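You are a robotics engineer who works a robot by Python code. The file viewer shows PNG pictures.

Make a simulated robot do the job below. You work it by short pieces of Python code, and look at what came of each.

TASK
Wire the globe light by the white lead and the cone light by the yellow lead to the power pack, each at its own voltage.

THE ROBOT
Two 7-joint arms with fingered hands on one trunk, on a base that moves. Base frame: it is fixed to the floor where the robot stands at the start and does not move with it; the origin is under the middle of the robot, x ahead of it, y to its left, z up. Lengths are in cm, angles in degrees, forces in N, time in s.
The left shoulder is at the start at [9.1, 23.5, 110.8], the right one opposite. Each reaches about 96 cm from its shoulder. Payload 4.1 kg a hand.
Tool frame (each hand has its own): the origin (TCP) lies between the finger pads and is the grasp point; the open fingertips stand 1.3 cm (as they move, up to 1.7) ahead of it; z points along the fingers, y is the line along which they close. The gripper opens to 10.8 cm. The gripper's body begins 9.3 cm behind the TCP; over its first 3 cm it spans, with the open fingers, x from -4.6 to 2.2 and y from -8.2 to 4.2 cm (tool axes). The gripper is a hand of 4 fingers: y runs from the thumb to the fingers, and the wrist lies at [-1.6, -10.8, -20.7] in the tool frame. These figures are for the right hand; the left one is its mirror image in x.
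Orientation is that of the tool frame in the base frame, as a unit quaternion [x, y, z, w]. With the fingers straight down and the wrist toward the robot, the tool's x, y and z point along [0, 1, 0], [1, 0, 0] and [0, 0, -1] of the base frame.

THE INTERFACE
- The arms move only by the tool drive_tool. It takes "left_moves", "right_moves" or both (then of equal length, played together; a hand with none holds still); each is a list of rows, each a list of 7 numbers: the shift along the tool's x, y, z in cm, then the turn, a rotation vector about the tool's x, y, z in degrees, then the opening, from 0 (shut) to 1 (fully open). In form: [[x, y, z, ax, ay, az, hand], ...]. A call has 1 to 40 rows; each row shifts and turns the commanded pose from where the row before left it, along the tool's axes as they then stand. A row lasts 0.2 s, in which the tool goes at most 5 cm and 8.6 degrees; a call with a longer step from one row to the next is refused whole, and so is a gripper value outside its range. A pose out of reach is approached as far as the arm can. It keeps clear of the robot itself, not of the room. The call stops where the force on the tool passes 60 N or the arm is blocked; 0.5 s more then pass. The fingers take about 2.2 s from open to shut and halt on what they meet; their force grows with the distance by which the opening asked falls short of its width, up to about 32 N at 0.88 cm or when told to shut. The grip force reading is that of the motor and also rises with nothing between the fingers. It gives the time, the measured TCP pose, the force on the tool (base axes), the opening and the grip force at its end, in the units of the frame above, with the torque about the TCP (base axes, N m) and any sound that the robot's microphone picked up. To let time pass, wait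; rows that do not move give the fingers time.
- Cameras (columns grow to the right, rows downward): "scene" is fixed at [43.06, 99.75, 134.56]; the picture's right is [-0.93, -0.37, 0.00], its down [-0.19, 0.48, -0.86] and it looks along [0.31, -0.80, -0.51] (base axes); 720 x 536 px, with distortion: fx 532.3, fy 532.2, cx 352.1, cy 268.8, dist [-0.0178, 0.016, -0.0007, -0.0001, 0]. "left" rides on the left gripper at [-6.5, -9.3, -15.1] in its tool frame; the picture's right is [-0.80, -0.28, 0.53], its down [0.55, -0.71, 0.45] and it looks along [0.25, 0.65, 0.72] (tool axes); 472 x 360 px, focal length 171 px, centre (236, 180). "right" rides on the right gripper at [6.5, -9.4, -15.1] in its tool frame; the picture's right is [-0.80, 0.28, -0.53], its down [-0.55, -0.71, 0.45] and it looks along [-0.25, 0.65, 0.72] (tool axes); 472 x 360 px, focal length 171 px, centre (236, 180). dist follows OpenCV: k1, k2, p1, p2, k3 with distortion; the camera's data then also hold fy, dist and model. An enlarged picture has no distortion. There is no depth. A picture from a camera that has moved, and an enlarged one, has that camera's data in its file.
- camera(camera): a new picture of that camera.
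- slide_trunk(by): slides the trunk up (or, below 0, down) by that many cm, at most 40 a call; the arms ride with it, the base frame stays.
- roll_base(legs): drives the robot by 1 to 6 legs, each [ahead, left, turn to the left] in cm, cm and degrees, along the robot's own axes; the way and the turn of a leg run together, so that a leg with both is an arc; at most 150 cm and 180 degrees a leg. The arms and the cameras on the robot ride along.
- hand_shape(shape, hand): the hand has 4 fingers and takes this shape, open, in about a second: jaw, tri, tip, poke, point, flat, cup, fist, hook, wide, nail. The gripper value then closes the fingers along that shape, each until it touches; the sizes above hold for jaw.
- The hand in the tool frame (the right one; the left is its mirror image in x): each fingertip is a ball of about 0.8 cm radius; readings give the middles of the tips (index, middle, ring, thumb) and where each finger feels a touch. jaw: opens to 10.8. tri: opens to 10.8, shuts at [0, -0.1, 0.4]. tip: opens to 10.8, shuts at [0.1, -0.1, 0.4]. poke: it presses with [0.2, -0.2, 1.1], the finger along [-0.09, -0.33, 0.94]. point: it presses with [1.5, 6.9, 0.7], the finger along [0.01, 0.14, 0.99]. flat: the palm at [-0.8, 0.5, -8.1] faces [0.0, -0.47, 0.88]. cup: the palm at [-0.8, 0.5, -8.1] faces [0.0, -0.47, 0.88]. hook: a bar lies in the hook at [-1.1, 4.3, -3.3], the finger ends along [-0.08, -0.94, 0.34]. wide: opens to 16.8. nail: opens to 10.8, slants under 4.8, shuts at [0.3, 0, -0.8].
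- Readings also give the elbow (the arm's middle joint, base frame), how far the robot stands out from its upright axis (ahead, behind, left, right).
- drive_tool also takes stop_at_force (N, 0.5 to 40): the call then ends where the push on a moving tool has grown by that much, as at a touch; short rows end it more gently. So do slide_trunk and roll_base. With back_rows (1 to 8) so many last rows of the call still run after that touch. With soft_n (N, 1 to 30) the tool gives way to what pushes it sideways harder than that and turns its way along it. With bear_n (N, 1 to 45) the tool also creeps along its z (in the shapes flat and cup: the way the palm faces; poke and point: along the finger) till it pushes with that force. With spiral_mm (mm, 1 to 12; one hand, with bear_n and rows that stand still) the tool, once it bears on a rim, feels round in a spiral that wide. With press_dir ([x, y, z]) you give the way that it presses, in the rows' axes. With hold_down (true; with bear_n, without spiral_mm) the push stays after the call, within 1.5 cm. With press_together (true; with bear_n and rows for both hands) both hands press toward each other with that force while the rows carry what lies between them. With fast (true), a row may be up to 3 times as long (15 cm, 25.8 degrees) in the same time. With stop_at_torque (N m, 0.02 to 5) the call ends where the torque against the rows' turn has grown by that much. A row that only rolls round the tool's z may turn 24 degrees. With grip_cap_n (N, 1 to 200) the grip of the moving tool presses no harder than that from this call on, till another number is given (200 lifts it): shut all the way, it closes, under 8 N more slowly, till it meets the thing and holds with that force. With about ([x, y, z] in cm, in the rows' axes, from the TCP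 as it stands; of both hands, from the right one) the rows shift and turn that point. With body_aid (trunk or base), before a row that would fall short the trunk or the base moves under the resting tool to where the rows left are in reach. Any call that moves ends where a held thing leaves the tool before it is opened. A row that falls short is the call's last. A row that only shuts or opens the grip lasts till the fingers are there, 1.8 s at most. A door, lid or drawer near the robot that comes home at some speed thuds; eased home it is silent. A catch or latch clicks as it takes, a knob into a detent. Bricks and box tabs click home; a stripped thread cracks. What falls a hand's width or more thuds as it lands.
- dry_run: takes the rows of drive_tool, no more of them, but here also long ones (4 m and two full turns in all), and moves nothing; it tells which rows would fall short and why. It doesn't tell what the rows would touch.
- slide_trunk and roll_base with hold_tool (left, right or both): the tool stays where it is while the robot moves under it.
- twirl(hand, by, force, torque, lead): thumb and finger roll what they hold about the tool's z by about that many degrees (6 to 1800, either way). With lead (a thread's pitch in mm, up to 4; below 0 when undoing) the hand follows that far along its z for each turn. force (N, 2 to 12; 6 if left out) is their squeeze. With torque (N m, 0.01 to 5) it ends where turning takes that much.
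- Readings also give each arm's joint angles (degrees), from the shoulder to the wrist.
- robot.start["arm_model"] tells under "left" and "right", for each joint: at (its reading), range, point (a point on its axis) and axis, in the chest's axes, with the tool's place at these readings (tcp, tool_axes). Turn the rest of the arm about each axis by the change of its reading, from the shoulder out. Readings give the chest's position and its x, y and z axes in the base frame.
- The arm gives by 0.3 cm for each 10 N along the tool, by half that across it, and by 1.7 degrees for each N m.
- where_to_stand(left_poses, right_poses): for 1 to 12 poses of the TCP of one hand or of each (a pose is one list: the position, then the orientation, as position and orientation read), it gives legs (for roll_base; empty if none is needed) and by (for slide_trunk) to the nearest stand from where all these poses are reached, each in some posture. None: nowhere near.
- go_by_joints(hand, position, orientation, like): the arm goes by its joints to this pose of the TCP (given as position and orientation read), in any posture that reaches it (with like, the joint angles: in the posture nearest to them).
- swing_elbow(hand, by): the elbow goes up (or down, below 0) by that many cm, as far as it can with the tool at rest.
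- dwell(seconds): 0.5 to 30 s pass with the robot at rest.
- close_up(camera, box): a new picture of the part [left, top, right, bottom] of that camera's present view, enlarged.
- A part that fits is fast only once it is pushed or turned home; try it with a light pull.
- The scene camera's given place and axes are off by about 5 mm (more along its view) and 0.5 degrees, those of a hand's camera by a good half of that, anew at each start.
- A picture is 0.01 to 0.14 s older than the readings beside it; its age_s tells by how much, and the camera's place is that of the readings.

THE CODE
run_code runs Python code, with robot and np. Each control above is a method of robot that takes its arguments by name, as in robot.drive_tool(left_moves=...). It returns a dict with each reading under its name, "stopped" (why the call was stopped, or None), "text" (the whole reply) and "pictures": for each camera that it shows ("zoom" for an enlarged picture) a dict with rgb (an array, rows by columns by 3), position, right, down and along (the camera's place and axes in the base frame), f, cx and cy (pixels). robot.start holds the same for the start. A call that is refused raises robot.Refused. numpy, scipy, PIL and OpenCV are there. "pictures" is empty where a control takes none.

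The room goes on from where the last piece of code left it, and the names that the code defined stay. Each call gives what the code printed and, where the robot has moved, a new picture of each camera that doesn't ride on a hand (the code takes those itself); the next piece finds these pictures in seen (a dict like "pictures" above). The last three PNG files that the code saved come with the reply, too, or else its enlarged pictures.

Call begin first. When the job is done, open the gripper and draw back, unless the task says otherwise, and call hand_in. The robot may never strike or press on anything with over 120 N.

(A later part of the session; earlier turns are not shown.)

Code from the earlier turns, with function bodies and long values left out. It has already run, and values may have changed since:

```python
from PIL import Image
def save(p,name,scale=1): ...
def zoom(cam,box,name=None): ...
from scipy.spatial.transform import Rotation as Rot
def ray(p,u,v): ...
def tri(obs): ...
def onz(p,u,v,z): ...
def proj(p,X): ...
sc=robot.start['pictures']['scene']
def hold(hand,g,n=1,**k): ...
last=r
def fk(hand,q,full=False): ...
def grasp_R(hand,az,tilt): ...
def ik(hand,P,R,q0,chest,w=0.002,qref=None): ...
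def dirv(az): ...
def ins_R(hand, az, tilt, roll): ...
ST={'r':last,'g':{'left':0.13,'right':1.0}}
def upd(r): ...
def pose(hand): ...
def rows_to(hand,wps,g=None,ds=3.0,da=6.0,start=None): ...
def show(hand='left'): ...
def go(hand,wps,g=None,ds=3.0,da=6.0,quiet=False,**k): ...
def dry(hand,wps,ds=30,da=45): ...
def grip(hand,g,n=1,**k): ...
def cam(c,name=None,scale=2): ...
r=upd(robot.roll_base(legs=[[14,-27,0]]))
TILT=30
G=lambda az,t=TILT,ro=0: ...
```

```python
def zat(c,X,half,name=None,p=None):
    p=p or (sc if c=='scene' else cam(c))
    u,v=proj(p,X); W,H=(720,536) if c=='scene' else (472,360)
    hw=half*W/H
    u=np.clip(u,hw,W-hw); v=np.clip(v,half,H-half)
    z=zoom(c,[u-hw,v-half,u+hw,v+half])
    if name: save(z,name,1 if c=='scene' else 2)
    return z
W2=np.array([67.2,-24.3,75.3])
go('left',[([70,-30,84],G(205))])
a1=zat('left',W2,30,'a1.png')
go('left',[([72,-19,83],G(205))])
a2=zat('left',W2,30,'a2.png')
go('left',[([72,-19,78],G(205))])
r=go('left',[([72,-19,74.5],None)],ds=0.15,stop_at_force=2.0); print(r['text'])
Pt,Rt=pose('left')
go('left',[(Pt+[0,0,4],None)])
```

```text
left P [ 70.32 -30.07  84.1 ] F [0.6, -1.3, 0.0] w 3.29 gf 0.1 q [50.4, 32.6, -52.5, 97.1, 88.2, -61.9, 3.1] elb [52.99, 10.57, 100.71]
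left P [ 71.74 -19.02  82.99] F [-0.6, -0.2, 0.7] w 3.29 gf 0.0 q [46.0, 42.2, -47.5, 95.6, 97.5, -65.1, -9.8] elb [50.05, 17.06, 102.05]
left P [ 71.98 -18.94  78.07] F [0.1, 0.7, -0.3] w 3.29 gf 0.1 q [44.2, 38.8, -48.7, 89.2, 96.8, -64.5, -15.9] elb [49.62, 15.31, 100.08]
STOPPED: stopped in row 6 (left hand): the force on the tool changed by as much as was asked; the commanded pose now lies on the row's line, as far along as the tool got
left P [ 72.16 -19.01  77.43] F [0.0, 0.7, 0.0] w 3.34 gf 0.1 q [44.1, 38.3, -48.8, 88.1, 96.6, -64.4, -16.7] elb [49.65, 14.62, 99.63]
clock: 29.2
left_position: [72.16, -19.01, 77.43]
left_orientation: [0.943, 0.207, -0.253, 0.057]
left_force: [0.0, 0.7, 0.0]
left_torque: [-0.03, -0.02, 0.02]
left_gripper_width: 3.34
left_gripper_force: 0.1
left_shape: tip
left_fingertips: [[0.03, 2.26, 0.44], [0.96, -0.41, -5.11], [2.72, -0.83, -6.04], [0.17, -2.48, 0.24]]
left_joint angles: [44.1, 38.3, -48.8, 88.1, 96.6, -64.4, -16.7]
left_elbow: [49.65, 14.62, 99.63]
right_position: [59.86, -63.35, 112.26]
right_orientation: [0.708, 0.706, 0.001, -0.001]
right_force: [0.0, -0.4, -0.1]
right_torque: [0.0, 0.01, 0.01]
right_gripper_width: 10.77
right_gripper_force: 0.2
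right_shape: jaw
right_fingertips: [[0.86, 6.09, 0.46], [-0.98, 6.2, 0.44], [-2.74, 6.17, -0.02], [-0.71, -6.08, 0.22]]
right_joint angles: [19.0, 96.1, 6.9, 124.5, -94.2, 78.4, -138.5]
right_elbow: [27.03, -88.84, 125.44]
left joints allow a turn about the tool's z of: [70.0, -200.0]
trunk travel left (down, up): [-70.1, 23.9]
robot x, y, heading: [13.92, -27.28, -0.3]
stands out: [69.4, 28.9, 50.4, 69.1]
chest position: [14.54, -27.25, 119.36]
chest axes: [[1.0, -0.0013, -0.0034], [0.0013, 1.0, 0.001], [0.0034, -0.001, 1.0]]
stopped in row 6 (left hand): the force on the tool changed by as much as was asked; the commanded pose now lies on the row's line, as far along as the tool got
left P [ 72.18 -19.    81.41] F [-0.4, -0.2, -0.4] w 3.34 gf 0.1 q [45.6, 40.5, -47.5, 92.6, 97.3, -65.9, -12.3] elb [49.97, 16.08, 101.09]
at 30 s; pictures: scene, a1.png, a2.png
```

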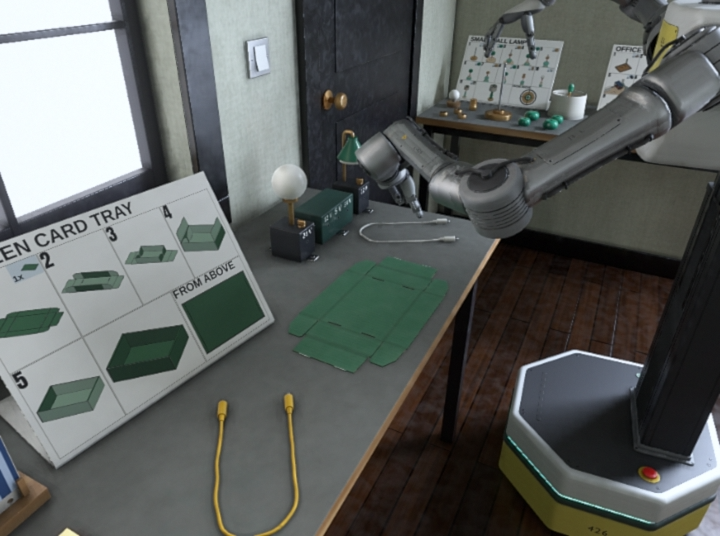

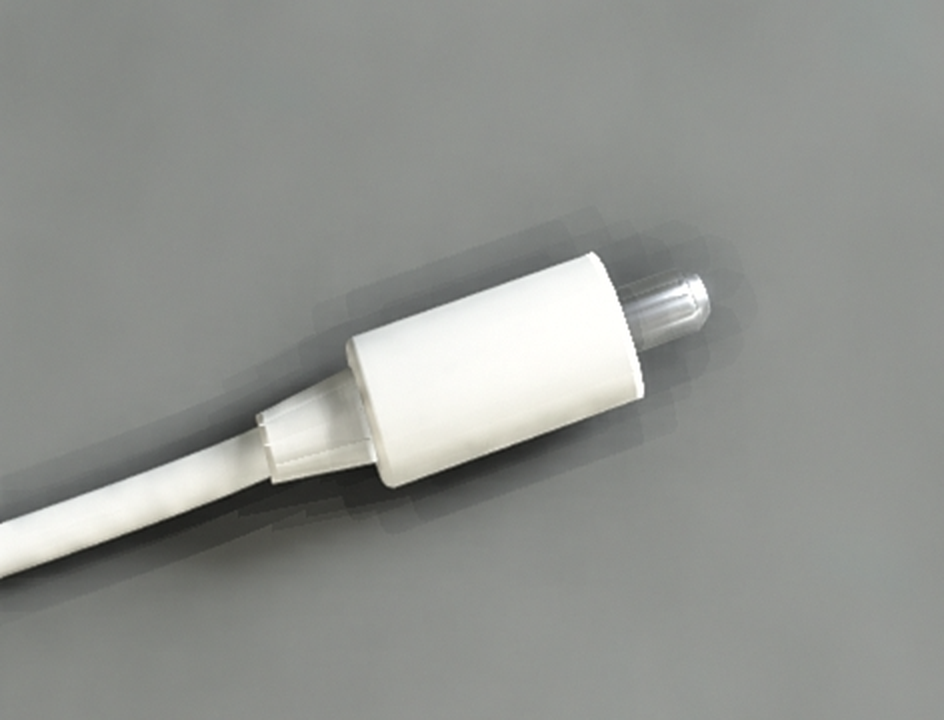

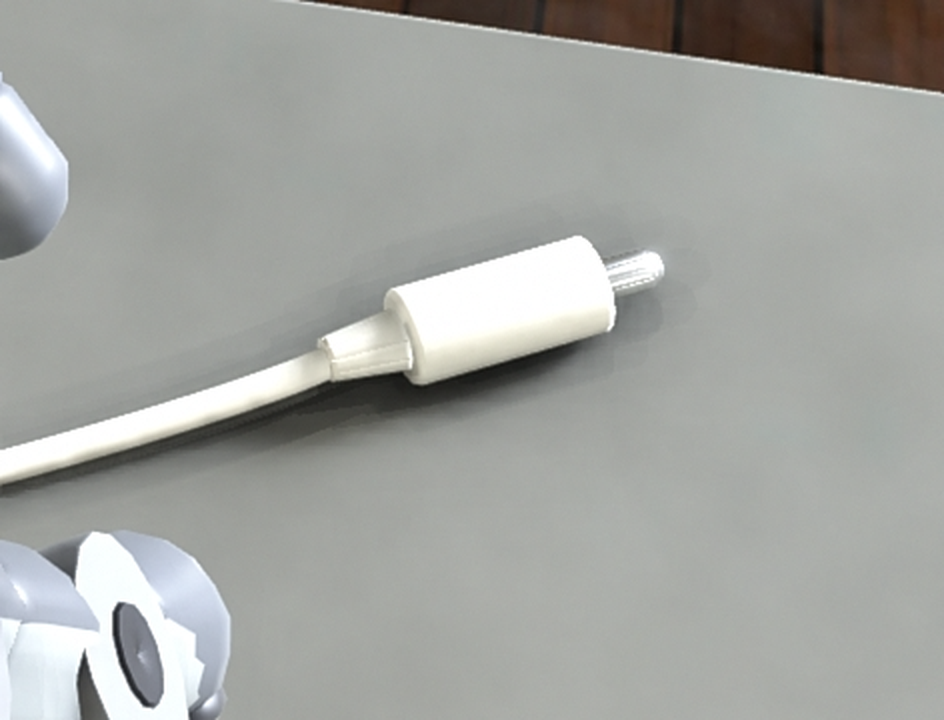

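```python
h=lambda u,v:(u/2,v/2)
bk=tri([(a1,*h(371,413)),(a2,*h(407,337.5))]);fr=tri([(a1,*h(619.5,325)),(a2,*h(597.5,283))]);tp=tri([(a1,*h(705,298)),(a2,*h(660,266))])
print(bk,fr,tp); d=fr[0]-bk[0]; print(np.linalg.norm(d),np.degrees(np.arctan2(d[1],d[0])), np.linalg.norm(tp[0]-fr[0]))
print('dia',np.linalg.norm(onz(a1,*h(351,338),bk[0][2])-onz(a1,*h(392,488),bk[0][2])))
go('left',[([72,-19,77.5],G(205))])
r=go('left',[([72,-19,74.8],None)],ds=0.15,stop_at_force=3.5)
r=upd(robot.dwell(seconds=1)); show(); print(r['text'][:700])
Pt,Rt=pose('left')
zat('scene',Pt,25,'t.png')
go('left',[(Pt+[0,0,4],None)])
```

```text
(array([ 68.15, -23.5 ,  76.98]), array([0.02, 0.02])) (array([ 65.84, -24.54,  76.99]), array([0.03, 0.03])) (array([ 65.05, -24.89,  76.97]), array([0.01, 0.01]))
2.5321946617709923 -155.54620039437475 0.8650869861723189
dia 1.2250664406853626
left P [ 71.83 -18.85  77.61] F [-0.5, 0.1, -0.2] w 3.34 gf 0.1 q [43.6, 38.4, -48.4, 88.9, 96.2, -64.7, -16.3] elb [49.44, 15.4, 99.64]
STOPPED: stopped in row 4 (left hand): the force on the tool changed by as much as was asked; the commanded pose now lies on the row's line, as far along as the tool got
left P [ 72.03 -19.02  77.48] F [-0.5, -0.3, -0.1] w 3.39 gf 0.1 q [43.7, 38.1, -48.4, 88.4, 96.1, -64.7, -16.5] elb [49.43, 14.95, 99.38]
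left P [ 72.03 -19.02  77.49] F [-0.17, 0.01, 0.16] w 3.39 gf 0.0 q [43.7, 38.1, -48.4, 88.4, 96.2, -64.7, -16.5] elb [49.43, 14.95, 99.38]
clock: 33.1
left_position: [72.03, -19.02, 77.49]
left_orientation: [0.943, 0.207, -0.254, 0.056]
left_force: [-0.2, -0.9, 0.8]
left_mean force: [-0.17, 0.01, 0.16]
left_torque: [-0.02, -0.05, 0.01]
left_gripper_width: 3.39
left_gripper_force: 0.0
left_shape: tip
left_fingertips: [[-0.02, 2.4, 0.4], [0.96, -0.41, -5.11], [2.72, -0.83, -6.04], [0.17, -2.48, 0.24]]
left_joint angles: [43.7, 38.1, -48.4, 88.4, 96.2, -64.7, -16.5]
left_elbow: [49.43, 14.95, 99.38]
right_position: [59.85, -63.35, 112.26]
right_orientation: [0.708, 0.706, 0.001, -0.001]
right_force: [-0.5, -0.4, 0.3]
right_mean force: [-0.27, -0.11, 0.27]
right_torque: [0.02, -0.03, 0.03]
right_gripper_width: 10.77
right_gripper_f
left P [ 71.97 -19.08  81.41] F [0.3, -0.3, 0.8] w 3.42 gf 0.1 q [45.4, 40.3, -47.0, 92.8, 96.8, -66.2, -12.0] elb [50.08, 15.58, 100.88]
at 34 s; pictures: scene, t.png
```

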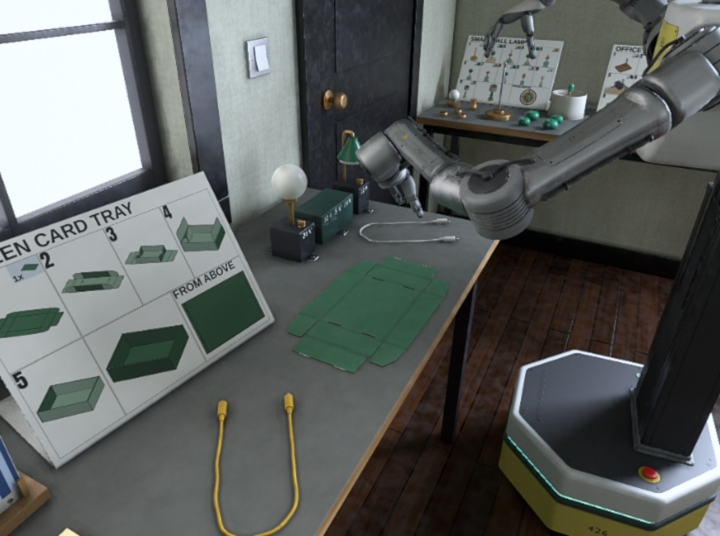

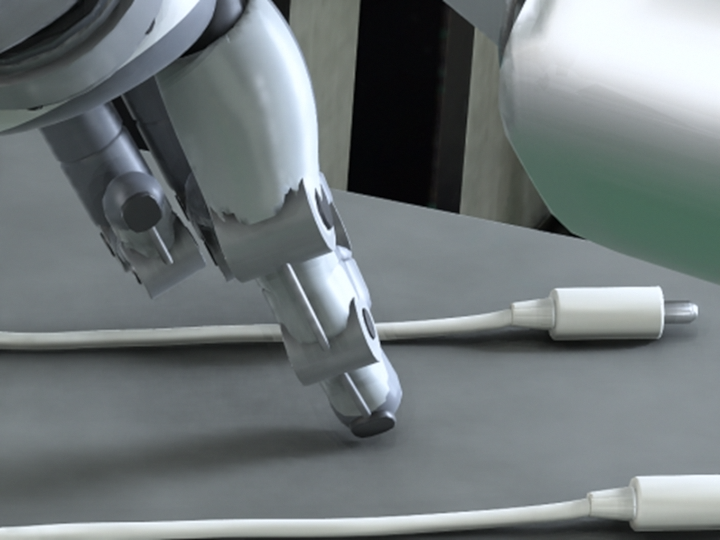

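```python
go('left',[([68,-18,81],G(205)),([68,-18,77.9],G(205))])
r=go('left',[([68,-18,75.5],None)],ds=0.1,stop_at_force=3.0)
r=upd(robot.dwell(seconds=0.5)); show(); print(r['left_fingertips'], [k for k in r.keys() if 'touch' in k])
Pt,Rt=pose('left')
zat('scene',Pt,25,'t.png')
go('left',[(Pt+[0,0,3],None)])
```

```text
left P [ 68.06 -17.98  77.87] F [-0.3, 0.4, 0.1] w 3.42 gf 0.0 q [39.2, 42.5, -47.9, 98.7, 93.7, -62.8, -11.4] elb [46.61, 17.83, 98.92]
STOPPED: stopped in row 7 (left hand): the force on the tool changed by as much as was asked; the commanded pose now lies on the row's line, as far along as the tool got
left P [ 67.89 -17.89  77.48] F [-0.4, 0.2, -0.3] w 3.41 gf 0.1 q [38.9, 42.3, -48.1, 98.4, 93.4, -62.6, -11.7] elb [46.63, 18.22, 98.81]
left P [ 67.9  -17.88  77.48] F [0.02, -0.08, -0.19] w 3.41 gf 0.1 q [38.9, 42.3, -48.1, 98.4, 93.4, -62.6, -11.7] elb [46.63, 18.22, 98.81]
[[-0.02, 2.4, 0.4], [0.96, -0.41, -5.11], [2.72, -0.83, -6.04], [0.17, -2.48, 0.24]] []
left P [ 67.87 -17.8   80.53] F [0.1, 0.1, 0.3] w 3.41 gf 0.1 q [40.0, 44.1, -46.9, 101.7, 94.1, -63.7, -8.6] elb [46.81, 18.68, 100.16]
at 38 s; pictures: scene, t.png
```

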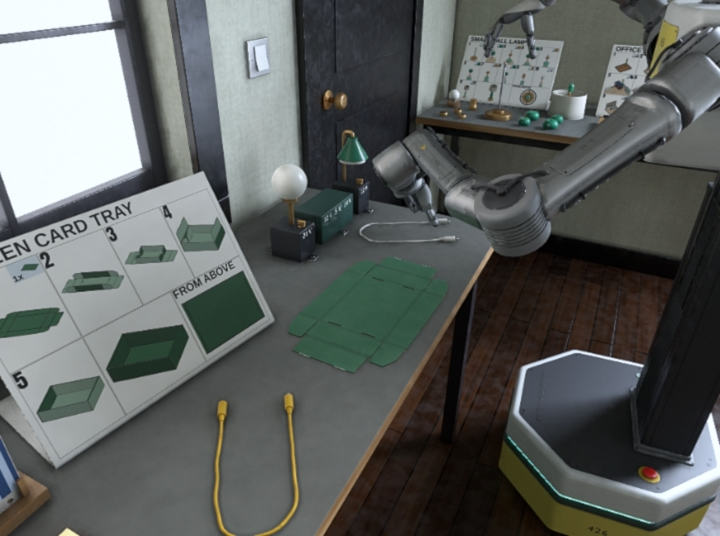

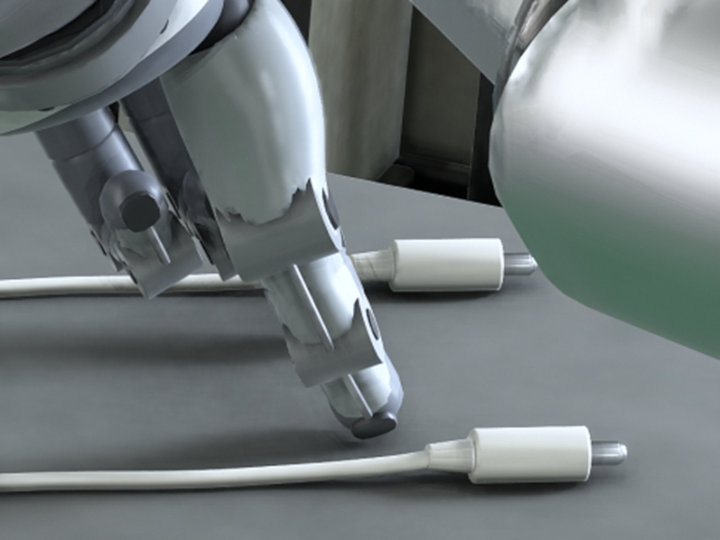

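```python
import cv2
ZT=77.47
def tips(hand='left'):
    P,R=pose(hand); return np.array(ST['r'][hand+'_fingertips'])@R.T+P
def mark(z,pts,name,scale=2,rad=None):
    im=cv2.resize(np.ascontiguousarray(z['rgb']).astype(np.uint8),None,fx=scale,fy=scale,interpolation=cv2.INTER_CUBIC)
    for X in pts:
        u,v=proj(z,X)*scale
        cv2.drawMarker(im,(int(u),int(v)),(255,0,0),cv2.MARKER_CROSS,12,1)
        if rad: cv2.circle(im,(int(u),int(v)),int(rad*z['f']*scale/((np.array(X)-z['position'])@z['along'])),(255,0,0),1)
    Image.fromarray(im).save(name)
def settle(hand,P,R,n=2,tol=0.06):
    for i in range(n):
        p,r_=pose(hand)
        if np.linalg.norm(p-P)<tol and np.degrees(np.linalg.norm(Rot.from_matrix(r_.T@R).as_rotvec()))<0.4: break
        go(hand,[(P,R)],quiet=True)
    show(hand)
az=204.5; C=np.array([67.0,-24.02,0]); Pg=C-0.29*dirv(az); Pg[2]=ZT+0.3
go('left',[(Pg+[0,0,3],G(az)),(Pg,G(az))],ds=1.5)
settle('left',Pg,G(az))
b1=zat('left',pose('left')[0],35); mark(b1,tips()[[0,3]],'b1.png',rad=0.8)
b2=zat('scene',pose('left')[0],25); mark(b2,tips()[[0,3]],'b2.png',1,rad=0.8)
```

```text
left P [ 67.24 -24.04  77.71] F [-0.2, -0.5, 0.6] w 3.41 gf 0.1 q [41.1, 36.7, -51.0, 98.8, 88.5, -61.6, -5.8] elb [48.37, 14.31, 97.92]
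left P [ 67.22 -23.67  77.84] F [0.3, 0.4, 0.3] w 3.41 gf 0.1 q [40.9, 37.0, -50.8, 99.1, 88.3, -61.3, -6.2] elb [48.17, 14.6, 97.43]
at 41 s; pictures: scene, b1.png, b2.png
```

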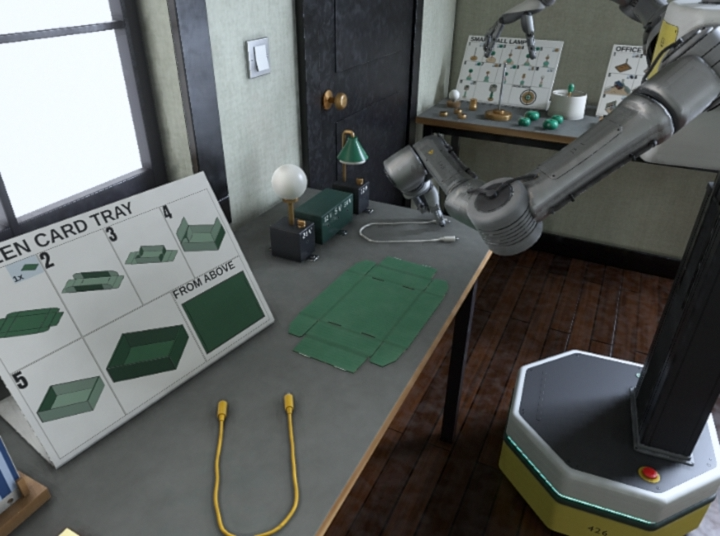

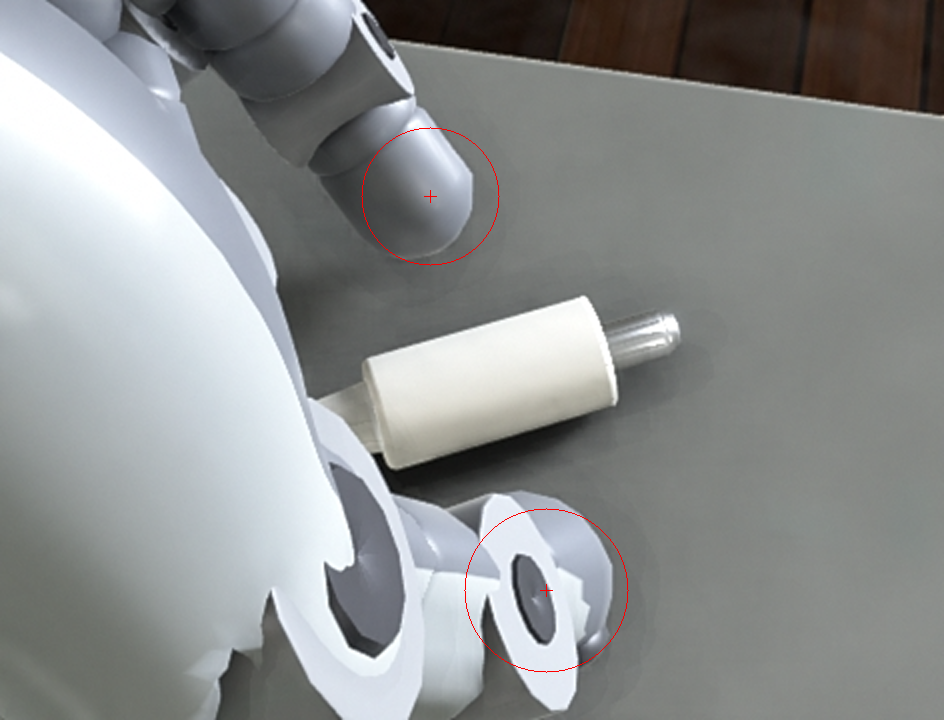

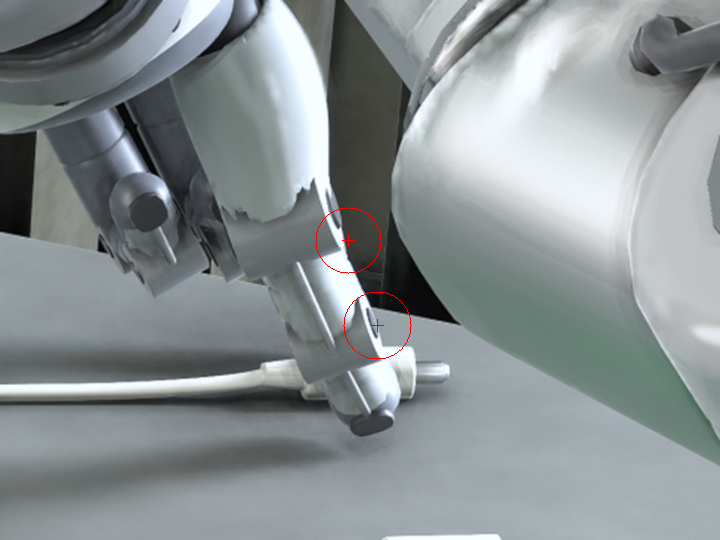

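```python
def rel(hand,d,g=None,n=1,**k):
    P,R=pose(hand)
    if g is None: g=ST['g'][hand]
    ST['g'][hand]=g
    row=[float(v) for v in np.r_[R.T@np.array(d,float)/n,0,0,0,g]]
    r=upd(robot.drive_tool(**{hand+'_moves':[row]*n},**k)); show(hand); return r
P,R=pose('left')
rel('left',R[:,1]*0.22)
rel('left',[0,0,-0.8],n=8,stop_at_force=2.5)
r=grip('left',0.0,n=3,grip_cap_n=12,bear_n=2,press_dir=[float(v) for v in pose('left')[1].T@np.array([0,0,-1.])])
print(r['text'][:900])
b1=zat('left',pose('left')[0],35); mark(b1,tips()[[0,3]],'b1.png',rad=0.8)
b2=zat('scene',pose('left')[0]+[0,0,-2],25,'b2.png')
```

```text
left P [ 67.49 -23.92  77.88] F [1.7, 0.2, 0.2] w 3.41 gf 0.1 q [41.1, 36.8, -50.9, 98.8, 88.4, -61.4, -6.2] elb [48.17, 14.61, 97.64]
STOPPED: stopped in row 5 (left hand): the force on the tool changed by as much as was asked; the commanded pose now lies on the row's line, as far along as the tool got
left P [ 67.42 -23.95  77.5 ] F [-1.1, 0.1, 1.6] w 3.42 gf 0.1 q [41.0, 36.6, -51.0, 98.4, 88.2, -61.3, -6.4] elb [48.31, 14.75, 97.78]
left P [ 67.39 -24.1   77.52] F [0.88, 0.19, 3.35] w 0.52 gf 5.2 q [41.1, 36.5, -51.0, 98.3, 88.2, -61.2, -6.4] elb [48.33, 14.4, 97.49]
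clock: 46.5
left_position: [67.39, -24.1, 77.52]
left_orientation: [0.945, 0.203, -0.252, 0.057]
left_force: [0.0, 0.4, 4.4]
left_mean force: [0.88, 0.19, 3.35]
left_torque: [0.0, 0.01, 0.03]
left_gripper_width: 0.52
left_gripper_force: 5.2
left_shape: tip
left_fingertips: [[-0.19, 0.71, 0.42], [0.88, -0.46, -5.89], [2.63, -0.54, -6.65], [-0.19, -1.11, 0.27]]
left_touch: [[-0.02, 0.39, 0.54], -, -, [0.11, -0.53, 0.61]]
left_joint angles: [41.1, 36.5, -51.0, 98.3, 88.2, -61.2, -6.4]
left_elbow: [48.33, 14.4, 97.49]
right_position: [59.82, -63.36, 112.26]
right_orientation: [0.708, 0.706, 0.001, -0.001]
right_force: [0.4, 0.1, -0.8]
right_mean force: [0.08, 0.03, -0.07]
right_torque: [0.03, 0.03, -0.01]
right_gripper_width: 10.77
right_gripper_force: 0.1
right_shape: jaw
right_fingertips: [[0.86, 6.09, 0.46], [-0.98, 6.2, 0.44], [-2.74, 6.17, -0.02], [-0.71, -6.08, 0.22]]
right_joint angle
at 46 s; pictures: scene, b1.png, b2.png
```

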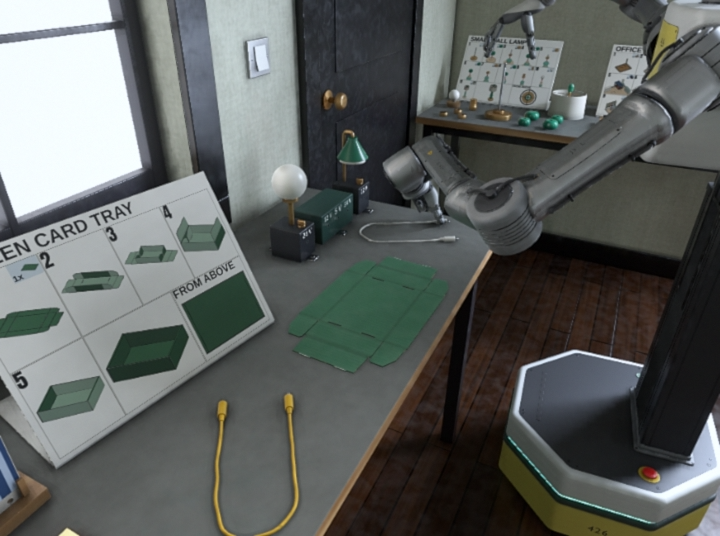

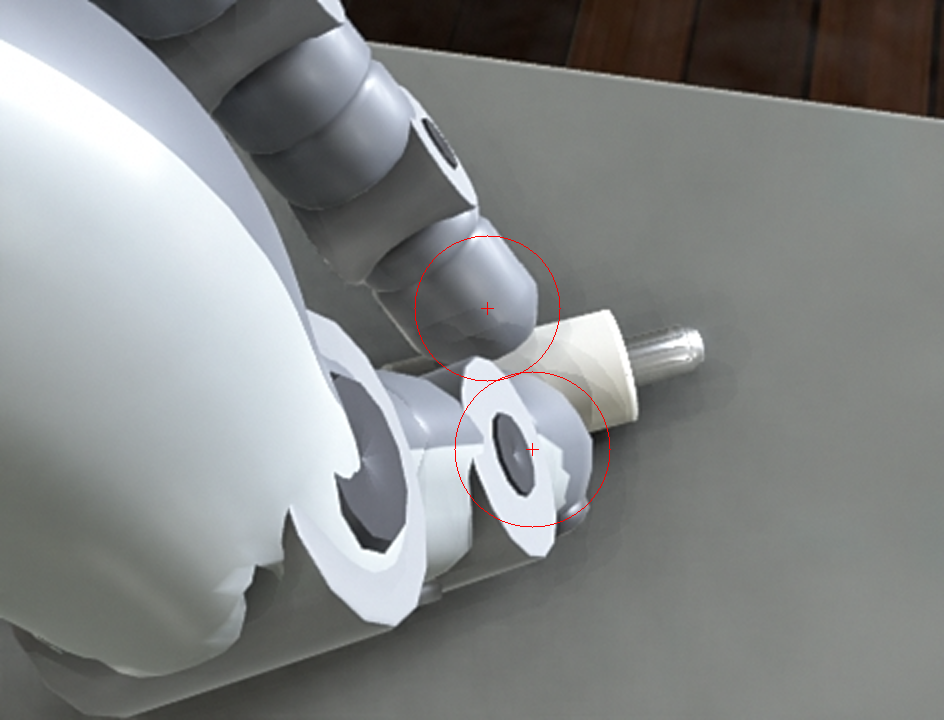

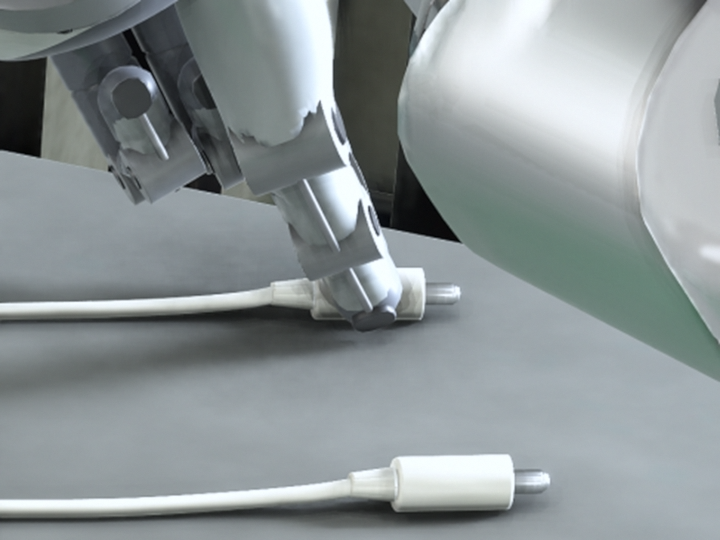

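```python
def fing(hand='left'):
    r=ST['r']; print('tips',r[hand+'_fingertips'][0],r[hand+'_fingertips'][3],[l for l in r['text'].split('\n') if l.startswith(hand+'_touch')])
rel('left',[0,0,1.6],n=2); fing()
upd(robot.dwell(seconds=1)); show(); fing()
b1=zat('left',pose('left')[0],35); mark(b1,tips()[[0,3]],'b1.png',rad=0.8)
b2=zat('scene',pose('left')[0]+[0,0,-2],25,'b2.png')
b3=zat('right',pose('left')[0],30,'b3.png')
```

```text
STOPPED: stopped in row 2 (left hand): the held thing left the tool; the commanded pose is now the measured one
left P [ 67.36 -23.97  78.87] F [0.1, -0.8, 0.2] w 0.03 gf 3.8 q [41.5, 37.3, -50.4, 100.0, 88.4, -61.8, -4.9] elb [48.56, 14.62, 98.09]
tips [-0.18, 0.47, 0.39] [-0.13, -0.99, 0.34] []
left P [ 67.36 -23.97  78.87] F [0.12, -0.04, 0.03] w 0.03 gf 12.0 q [41.5, 37.3, -50.4, 100.0, 88.4, -61.8, -4.9] elb [48.56, 14.62, 98.09]
tips [-0.36, 0.4, 0.5] [-0.1, -0.6, 0.25] []
at 49 s; pictures: scene, b1.png, b2.png, b3.png
```

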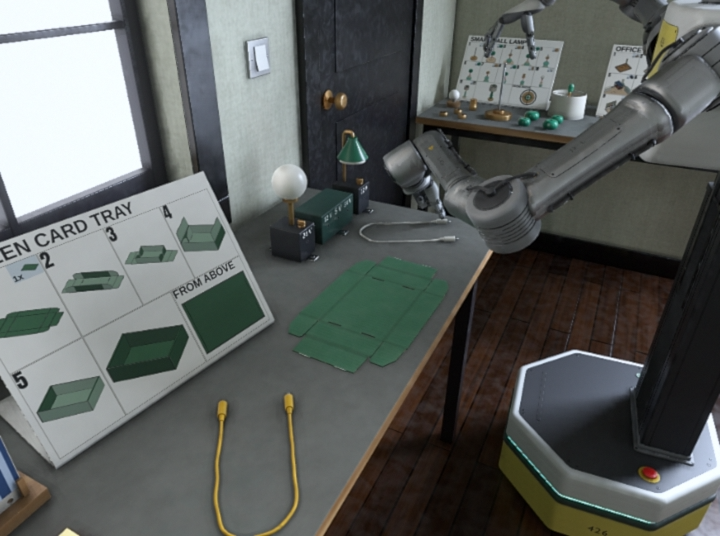

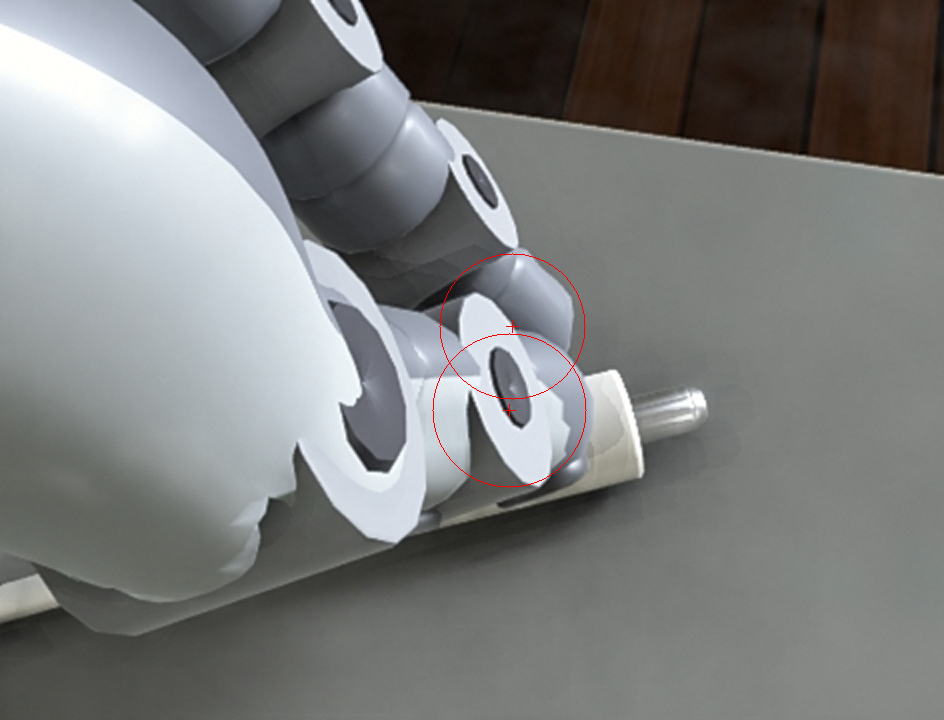

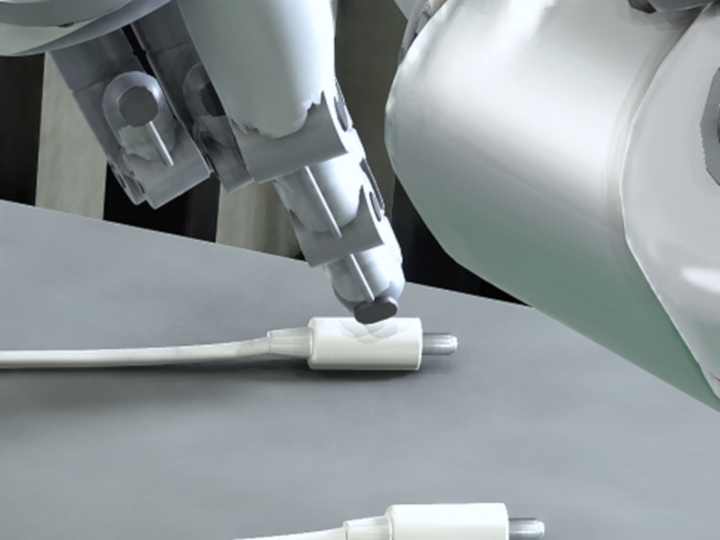

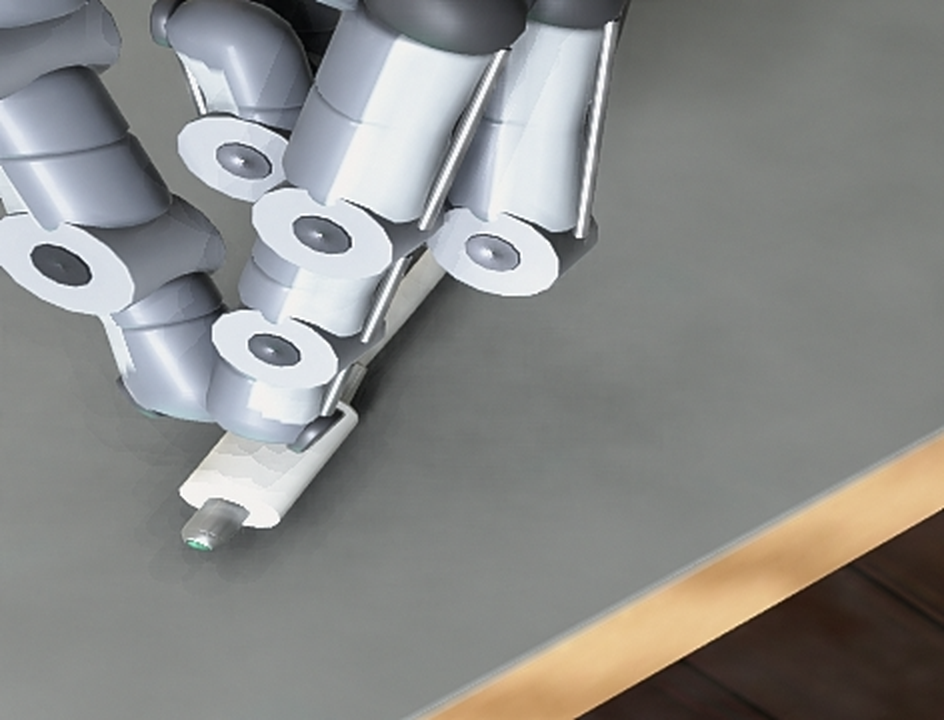

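```python
grip('left',0.28,grip_cap_n=12)
def Rhead(head,pitch):
    # default pose (z down, y ahead) turned by heading, fingers pitched forward
    f=dirv(head);up=np.array([0,0,1.]);t=np.radians(pitch)
    z=-up*np.cos(t)+f*np.sin(t); y=f*np.cos(t)+up*np.sin(t)
    return np.column_stack([np.cross(y,z),y,z])
CAMR=np.array([6.5,-9.4,-15.1])
Rr=Rhead(5,20); Pr=np.array([48,-34.5,81.5])-Rr@CAMR; print(Pr)
upd(robot.hand_shape(shape='tip',hand='right')); grip('right',0.2)
wp=[(Pr+[-2,-8,22],Rr),(Pr+[0,-3,0],Rr),(Pr,Rr)]
dry('right',wp)
go('right',wp)
c1=zat('right',[67,-24,77.5],30,'c1.png'); cam('right','c0.png')
```

```text
left P [ 67.36 -23.97  78.87] F [0.15, -0.15, -0.26] w 3.19 gf 0.0 q [41.5, 37.3, -50.4, 100.0, 88.4, -61.8, -4.9] elb [48.56, 14.62, 98.09]
[ 62.51 -39.76  70.53]
right P [ 59.99 -63.13 112.12] F [0.14, -0.01, -0.02] w 2.28 gf 0.2 q [20.3, 96.1, 5.6, 124.5, -94.2, 78.4, -138.2] elb [27.34, -88.59, 125.17]
right hand would fall short: row 1, 2, 3 (row 1: joint 4 at its end (1 is at the shoulder); short by 9.6 cm and 8.0 degrees; another posture of the arm reaches the last pose; with body_aid the robot looks for a place from which the rows are in reach)
right fingertips at the last pose, as now bent (base frame): [[64.4, -39.8, 70.8], [60.5, -41.0, 75.2], [60.0, -42.8, 75.8], [60.9, -40.2, 69.6]]
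right P [ 60.36 -53.9   99.95] F [0.0, -0.5, 0.6] w 2.28 gf 0.1 q [20.1, 67.0, -2.9, 144.3, -130.5, 88.3, -128.0] elb [33.34, -85.62, 106.91]
at 56 s; pictures: scene, c1.png, c0.png
```

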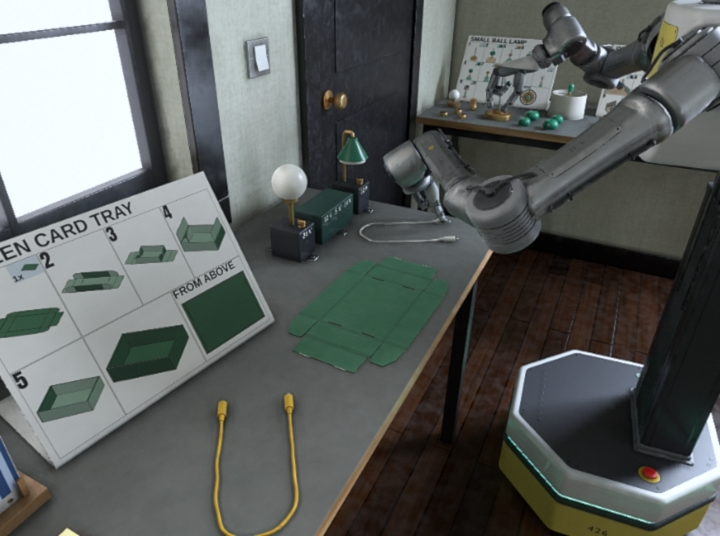

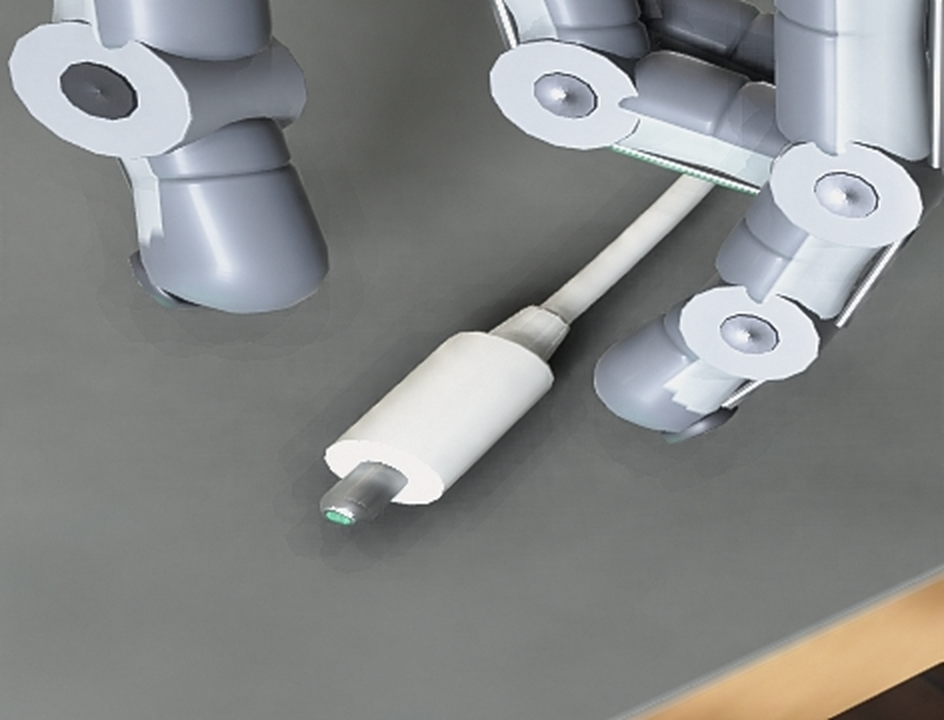

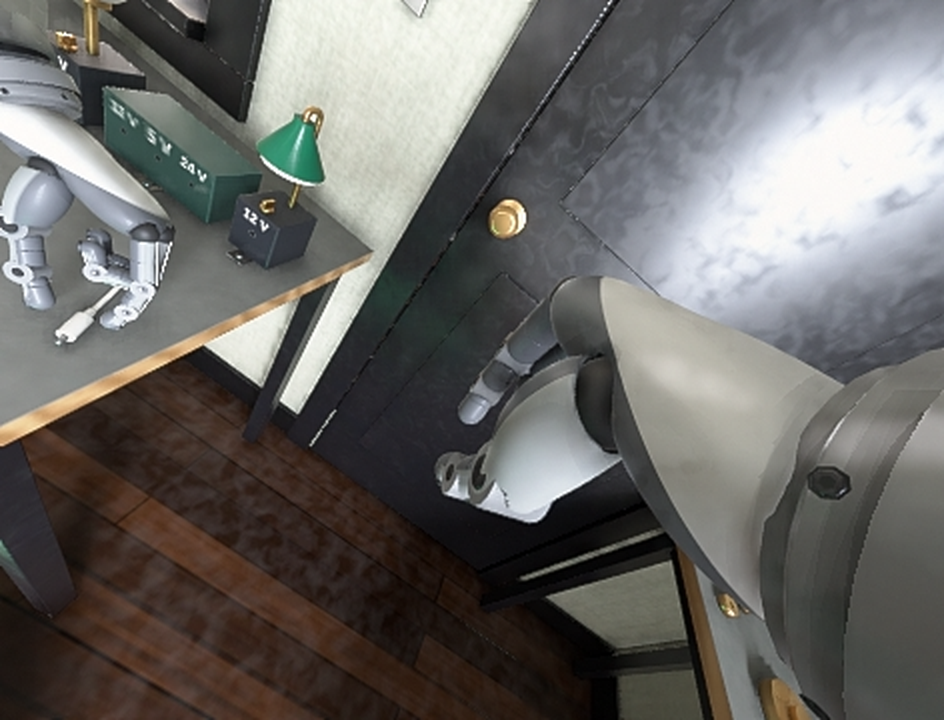

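```python
def chest(): return np.array(ST['r']['chest position'])
qr=np.array(ST['r']['right_joint angles'])
print(pose('right'))
for q0 in [qr,np.array([10,30,0,100,-90,60,-90]),np.array([10,30,0,100,0,0,0]),np.array([10,30,0,100,90,-60,90])]:
    q,e=ik('right',Pr,Rr,q0.astype(float),chest()); print(q.round(0),e,fk('right',q,True)[2][3]+chest())
wp=[([70,-52,95],Rhead(5,0)),([68,-46,74],Rr),(Pr,Rr)]
dry('right',wp)
```

```text
(array([ 60.36, -53.9 ,  99.95]), array([[-0.06,  0.98,  0.21],
       [ 1.  ,  0.05,  0.02],
       [ 0.01,  0.21, -0.98]]))
[ -11.   18.  -13.  116. -164.   45. -172.] 3.616826198959345 [ 16.61 -62.22  82.98]
[ -11.   18.  -13.  116. -164.   45. -172.] 3.616826040254761 [ 16.61 -62.22  82.98]
[-16.   1. -29. 113. -27. -45.  25.] 0.0015325106732988368 [ 13.01 -50.01  81.95]
[ -4.  25. -49. 113. -34. -55.  61.] 0.002425014717276949 [ 20.83 -65.36  83.8 ]
right hand would fall short: row 2, 3 (row 2: joint 5 at its end (1 is at the shoulder); short by 6.4 cm and 6.0 degrees; another posture of the arm reaches the last pose; with body_aid the robot looks for a place from which the rows are in reach)
right fingertips at the last pose, as now bent (base frame): [[64.4, -39.5, 70.8], [60.5, -40.8, 75.2], [60.1, -42.6, 75.8], [60.9, -39.9, 69.6]]
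at 56 s; pictures: scene
```

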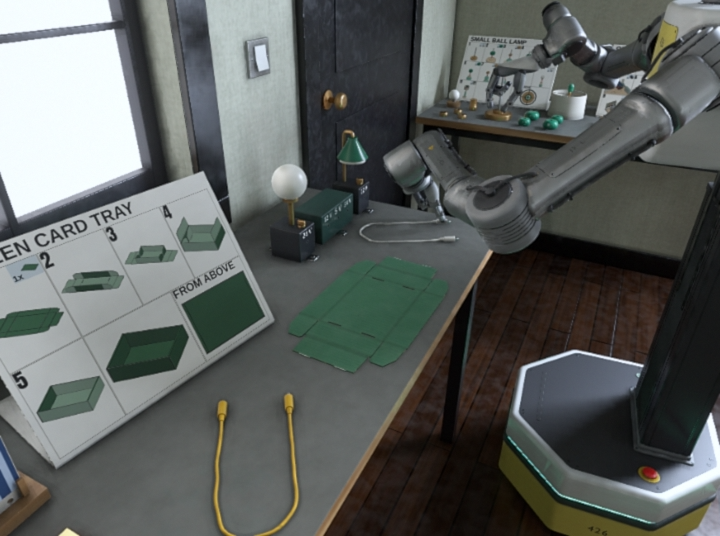

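```python
def quat(R): return [float(v) for v in Rot.from_matrix(R).as_quat()]
Pm=np.array([70,-58,92.]);Rm=Rhead(5,10)
q,e=ik('right',Pm,Rm,np.array([10,30,-40,110,0,-60,30.]),chest()); print(q,e)
r=upd(robot.go_by_joints(hand='right',position=[float(v) for v in Pm],orientation=quat(Rm),like=[float(v) for v in q])); show('right')
def ok(hand,wps):
    t=robot.dry_run(**{hand+'_moves':rows_to(hand,wps,None,30,45)})['text']
    good='every row is in reach' in t
    if not good: print(t)
    return good
wp=[([66,-48,74],Rr),(Pr,Rr)]
if ok('right',wp): go('right',wp)
c1=zat('right',[67,-24,77.5],30,'c1.png'); cam('right','c0.png')
```

```text
[ 12.6   50.68 -20.08 134.68  24.93 -79.34  44.41] 0.0014628751627302494
right P [ 70.08 -58.03  92.  ] F [0.5, 0.6, -0.1] w 2.28 gf 0.0 q [12.8, 51.6, -20.1, 135.5, 25.1, -79.5, 45.2] elb [31.55, -79.9, 95.77]
right P [ 62.54 -39.67  70.61] F [0.4, 1.1, -0.5] w 2.28 gf 0.1 q [-8.8, 17.9, -41.5, 113.4, -32.7, -51.6, 50.2] elb [16.92, -60.99, 82.41]
at 64 s; pictures: scene, c1.png, c0.png
```

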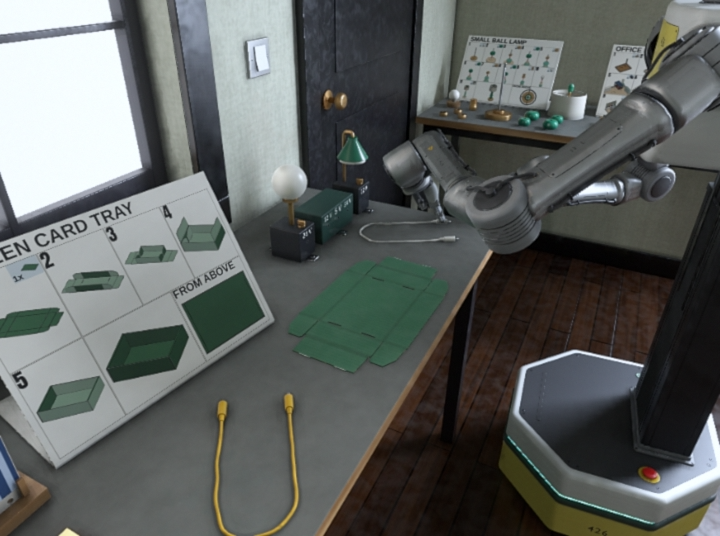

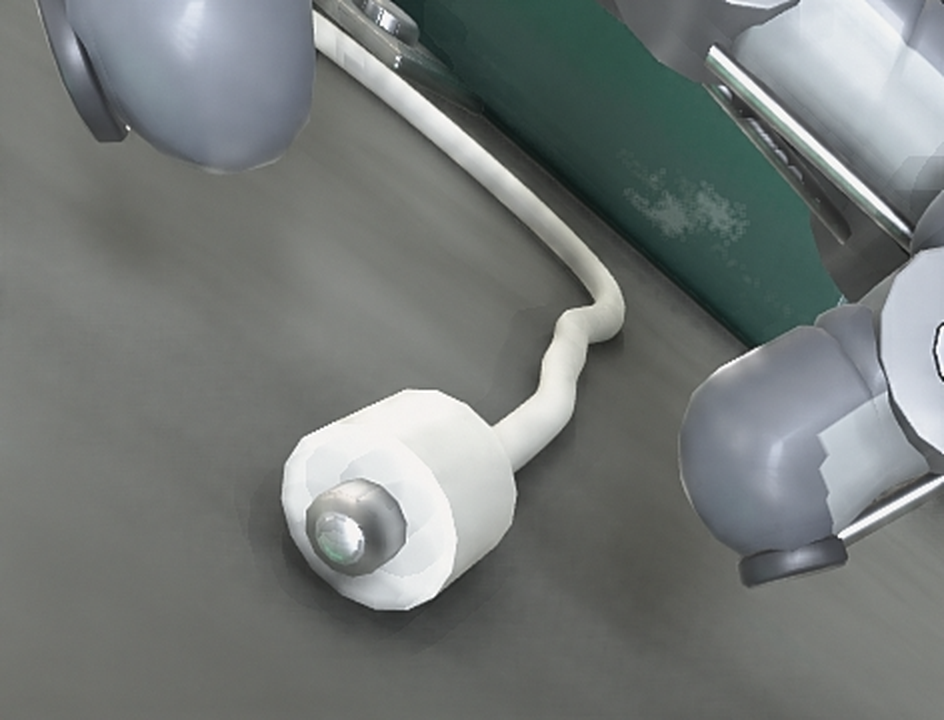

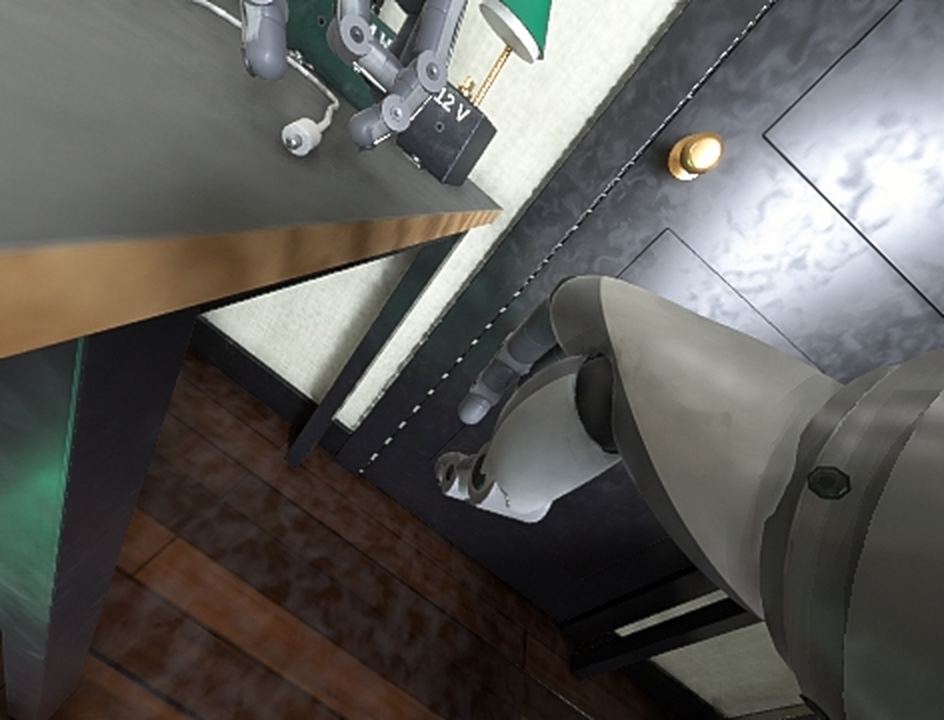

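```python
def Kmat(p): return np.array([[p['f'],0,p['cx']],[0,p.get('fy',p['f']),p['cy']],[0,0,1.]])
def Rc(p): return np.array([p['right'],p['down'],p['along']],float)
def upright(p,X,half_cm,size=(900,640),up=(0,0,1.)):
    a=np.array(X,float)-p['position'];D=np.linalg.norm(a);a/=D
    r_=np.cross(a,up);r_/=np.linalg.norm(r_);d=np.cross(a,r_)
    q=dict(position=p['position'],right=r_,down=d,along=a,f=size[1]/2*D/half_cm,cx=size[0]/2,cy=size[1]/2)
    H=Kmat(q)@Rc(q)@np.linalg.inv(Rc(p))@np.linalg.inv(Kmat(p))
    q['rgb']=cv2.warpPerspective(np.ascontiguousarray(p['rgb']).astype(np.uint8),H,size,flags=cv2.INTER_CUBIC)
    return q
def view(c,X,half_cm,name=None,half_px=None,size=(900,640),up=(0,0,1.)):
    p=sc if c=='scene' else cam(c)
    X=np.array(X,float)
    if half_px is None:
        depth=(X-p['position'])@p['along']; D=np.linalg.norm(X-p['position'])
        half_px=max(30 if c!='scene' else 20,half_cm*p['f']/depth*(D/depth)*1.25)
    z=zat(c,X,half_px,None,p); q=upright(z,X,half_cm,size,up)
    if name: save(q,name)
    return q
rel('left',[0,0,-1.0]); rel('left',[0,0,-0.8],n=8,stop_at_force=2.5); fing()
v1=view('right',[67,-24,78],3.2); mark(v1,tips()[[0,3]],'v1.png',1,0.8)
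rel('left',[0,0,-0.3],n=3); upd(robot.dwell(seconds=0.5)); show(); fing()
v2=view('right',[67,-24,78],3.2); mark(v2,tips()[[0,3]],'v2.png',1,0.8)
rel('left',[0,0,1.0])
```

```text
left P [ 67.5  -24.03  77.66] F [0.2, 0.2, 0.0] w 3.2 gf 0.1 q [41.1, 36.5, -50.8, 98.5, 88.2, -61.4, -6.2] elb [48.62, 14.23, 97.64]
STOPPED: stopped in row 6 (left hand): the force on the tool changed by as much as was asked; the commanded pose now lies on the row's line, as far along as the tool got
left P [ 67.5  -23.92  77.54] F [0.8, 0.5, 1.9] w 2.97 gf 0.0 q [41.1, 36.4, -50.9, 98.0, 88.3, -61.4, -6.6] elb [48.31, 14.3, 97.66]
tips [0.0, 2.23, 0.46] [0.18, -2.29, 0.49] ['left_touch: [-, -, -, [0.77, -2.46, 1.31]]']
left P [ 67.42 -23.94  77.38] F [-2.1, -0.5, 9.3] w 3.37 gf 0.1 q [41.1, 36.2, -51.0, 97.8, 88.2, -61.5, -6.6] elb [48.67, 14.26, 97.47]
left P [ 67.48 -23.98  77.37] F [-1.71, 0.25, 9.67] w 3.09 gf 0.0 q [41.2, 36.2, -51.0, 97.8, 88.2, -61.5, -6.5] elb [48.45, 14.16, 97.72]
tips [0.0, 2.23, 0.46] [0.1, -2.28, 0.29] ['left_touch: [-, -, -, [0.81, -2.45, 1.19]]']
left P [ 67.5  -23.85  78.14] F [0.8, -0.5, -0.1] w 2.94 gf 0.0 q [41.3, 36.7, -50.6, 98.9, 88.3, -61.7, -5.9] elb [48.72, 14.58, 98.16]
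at 69 s; pictures: scene, v1.png, v2.png
```

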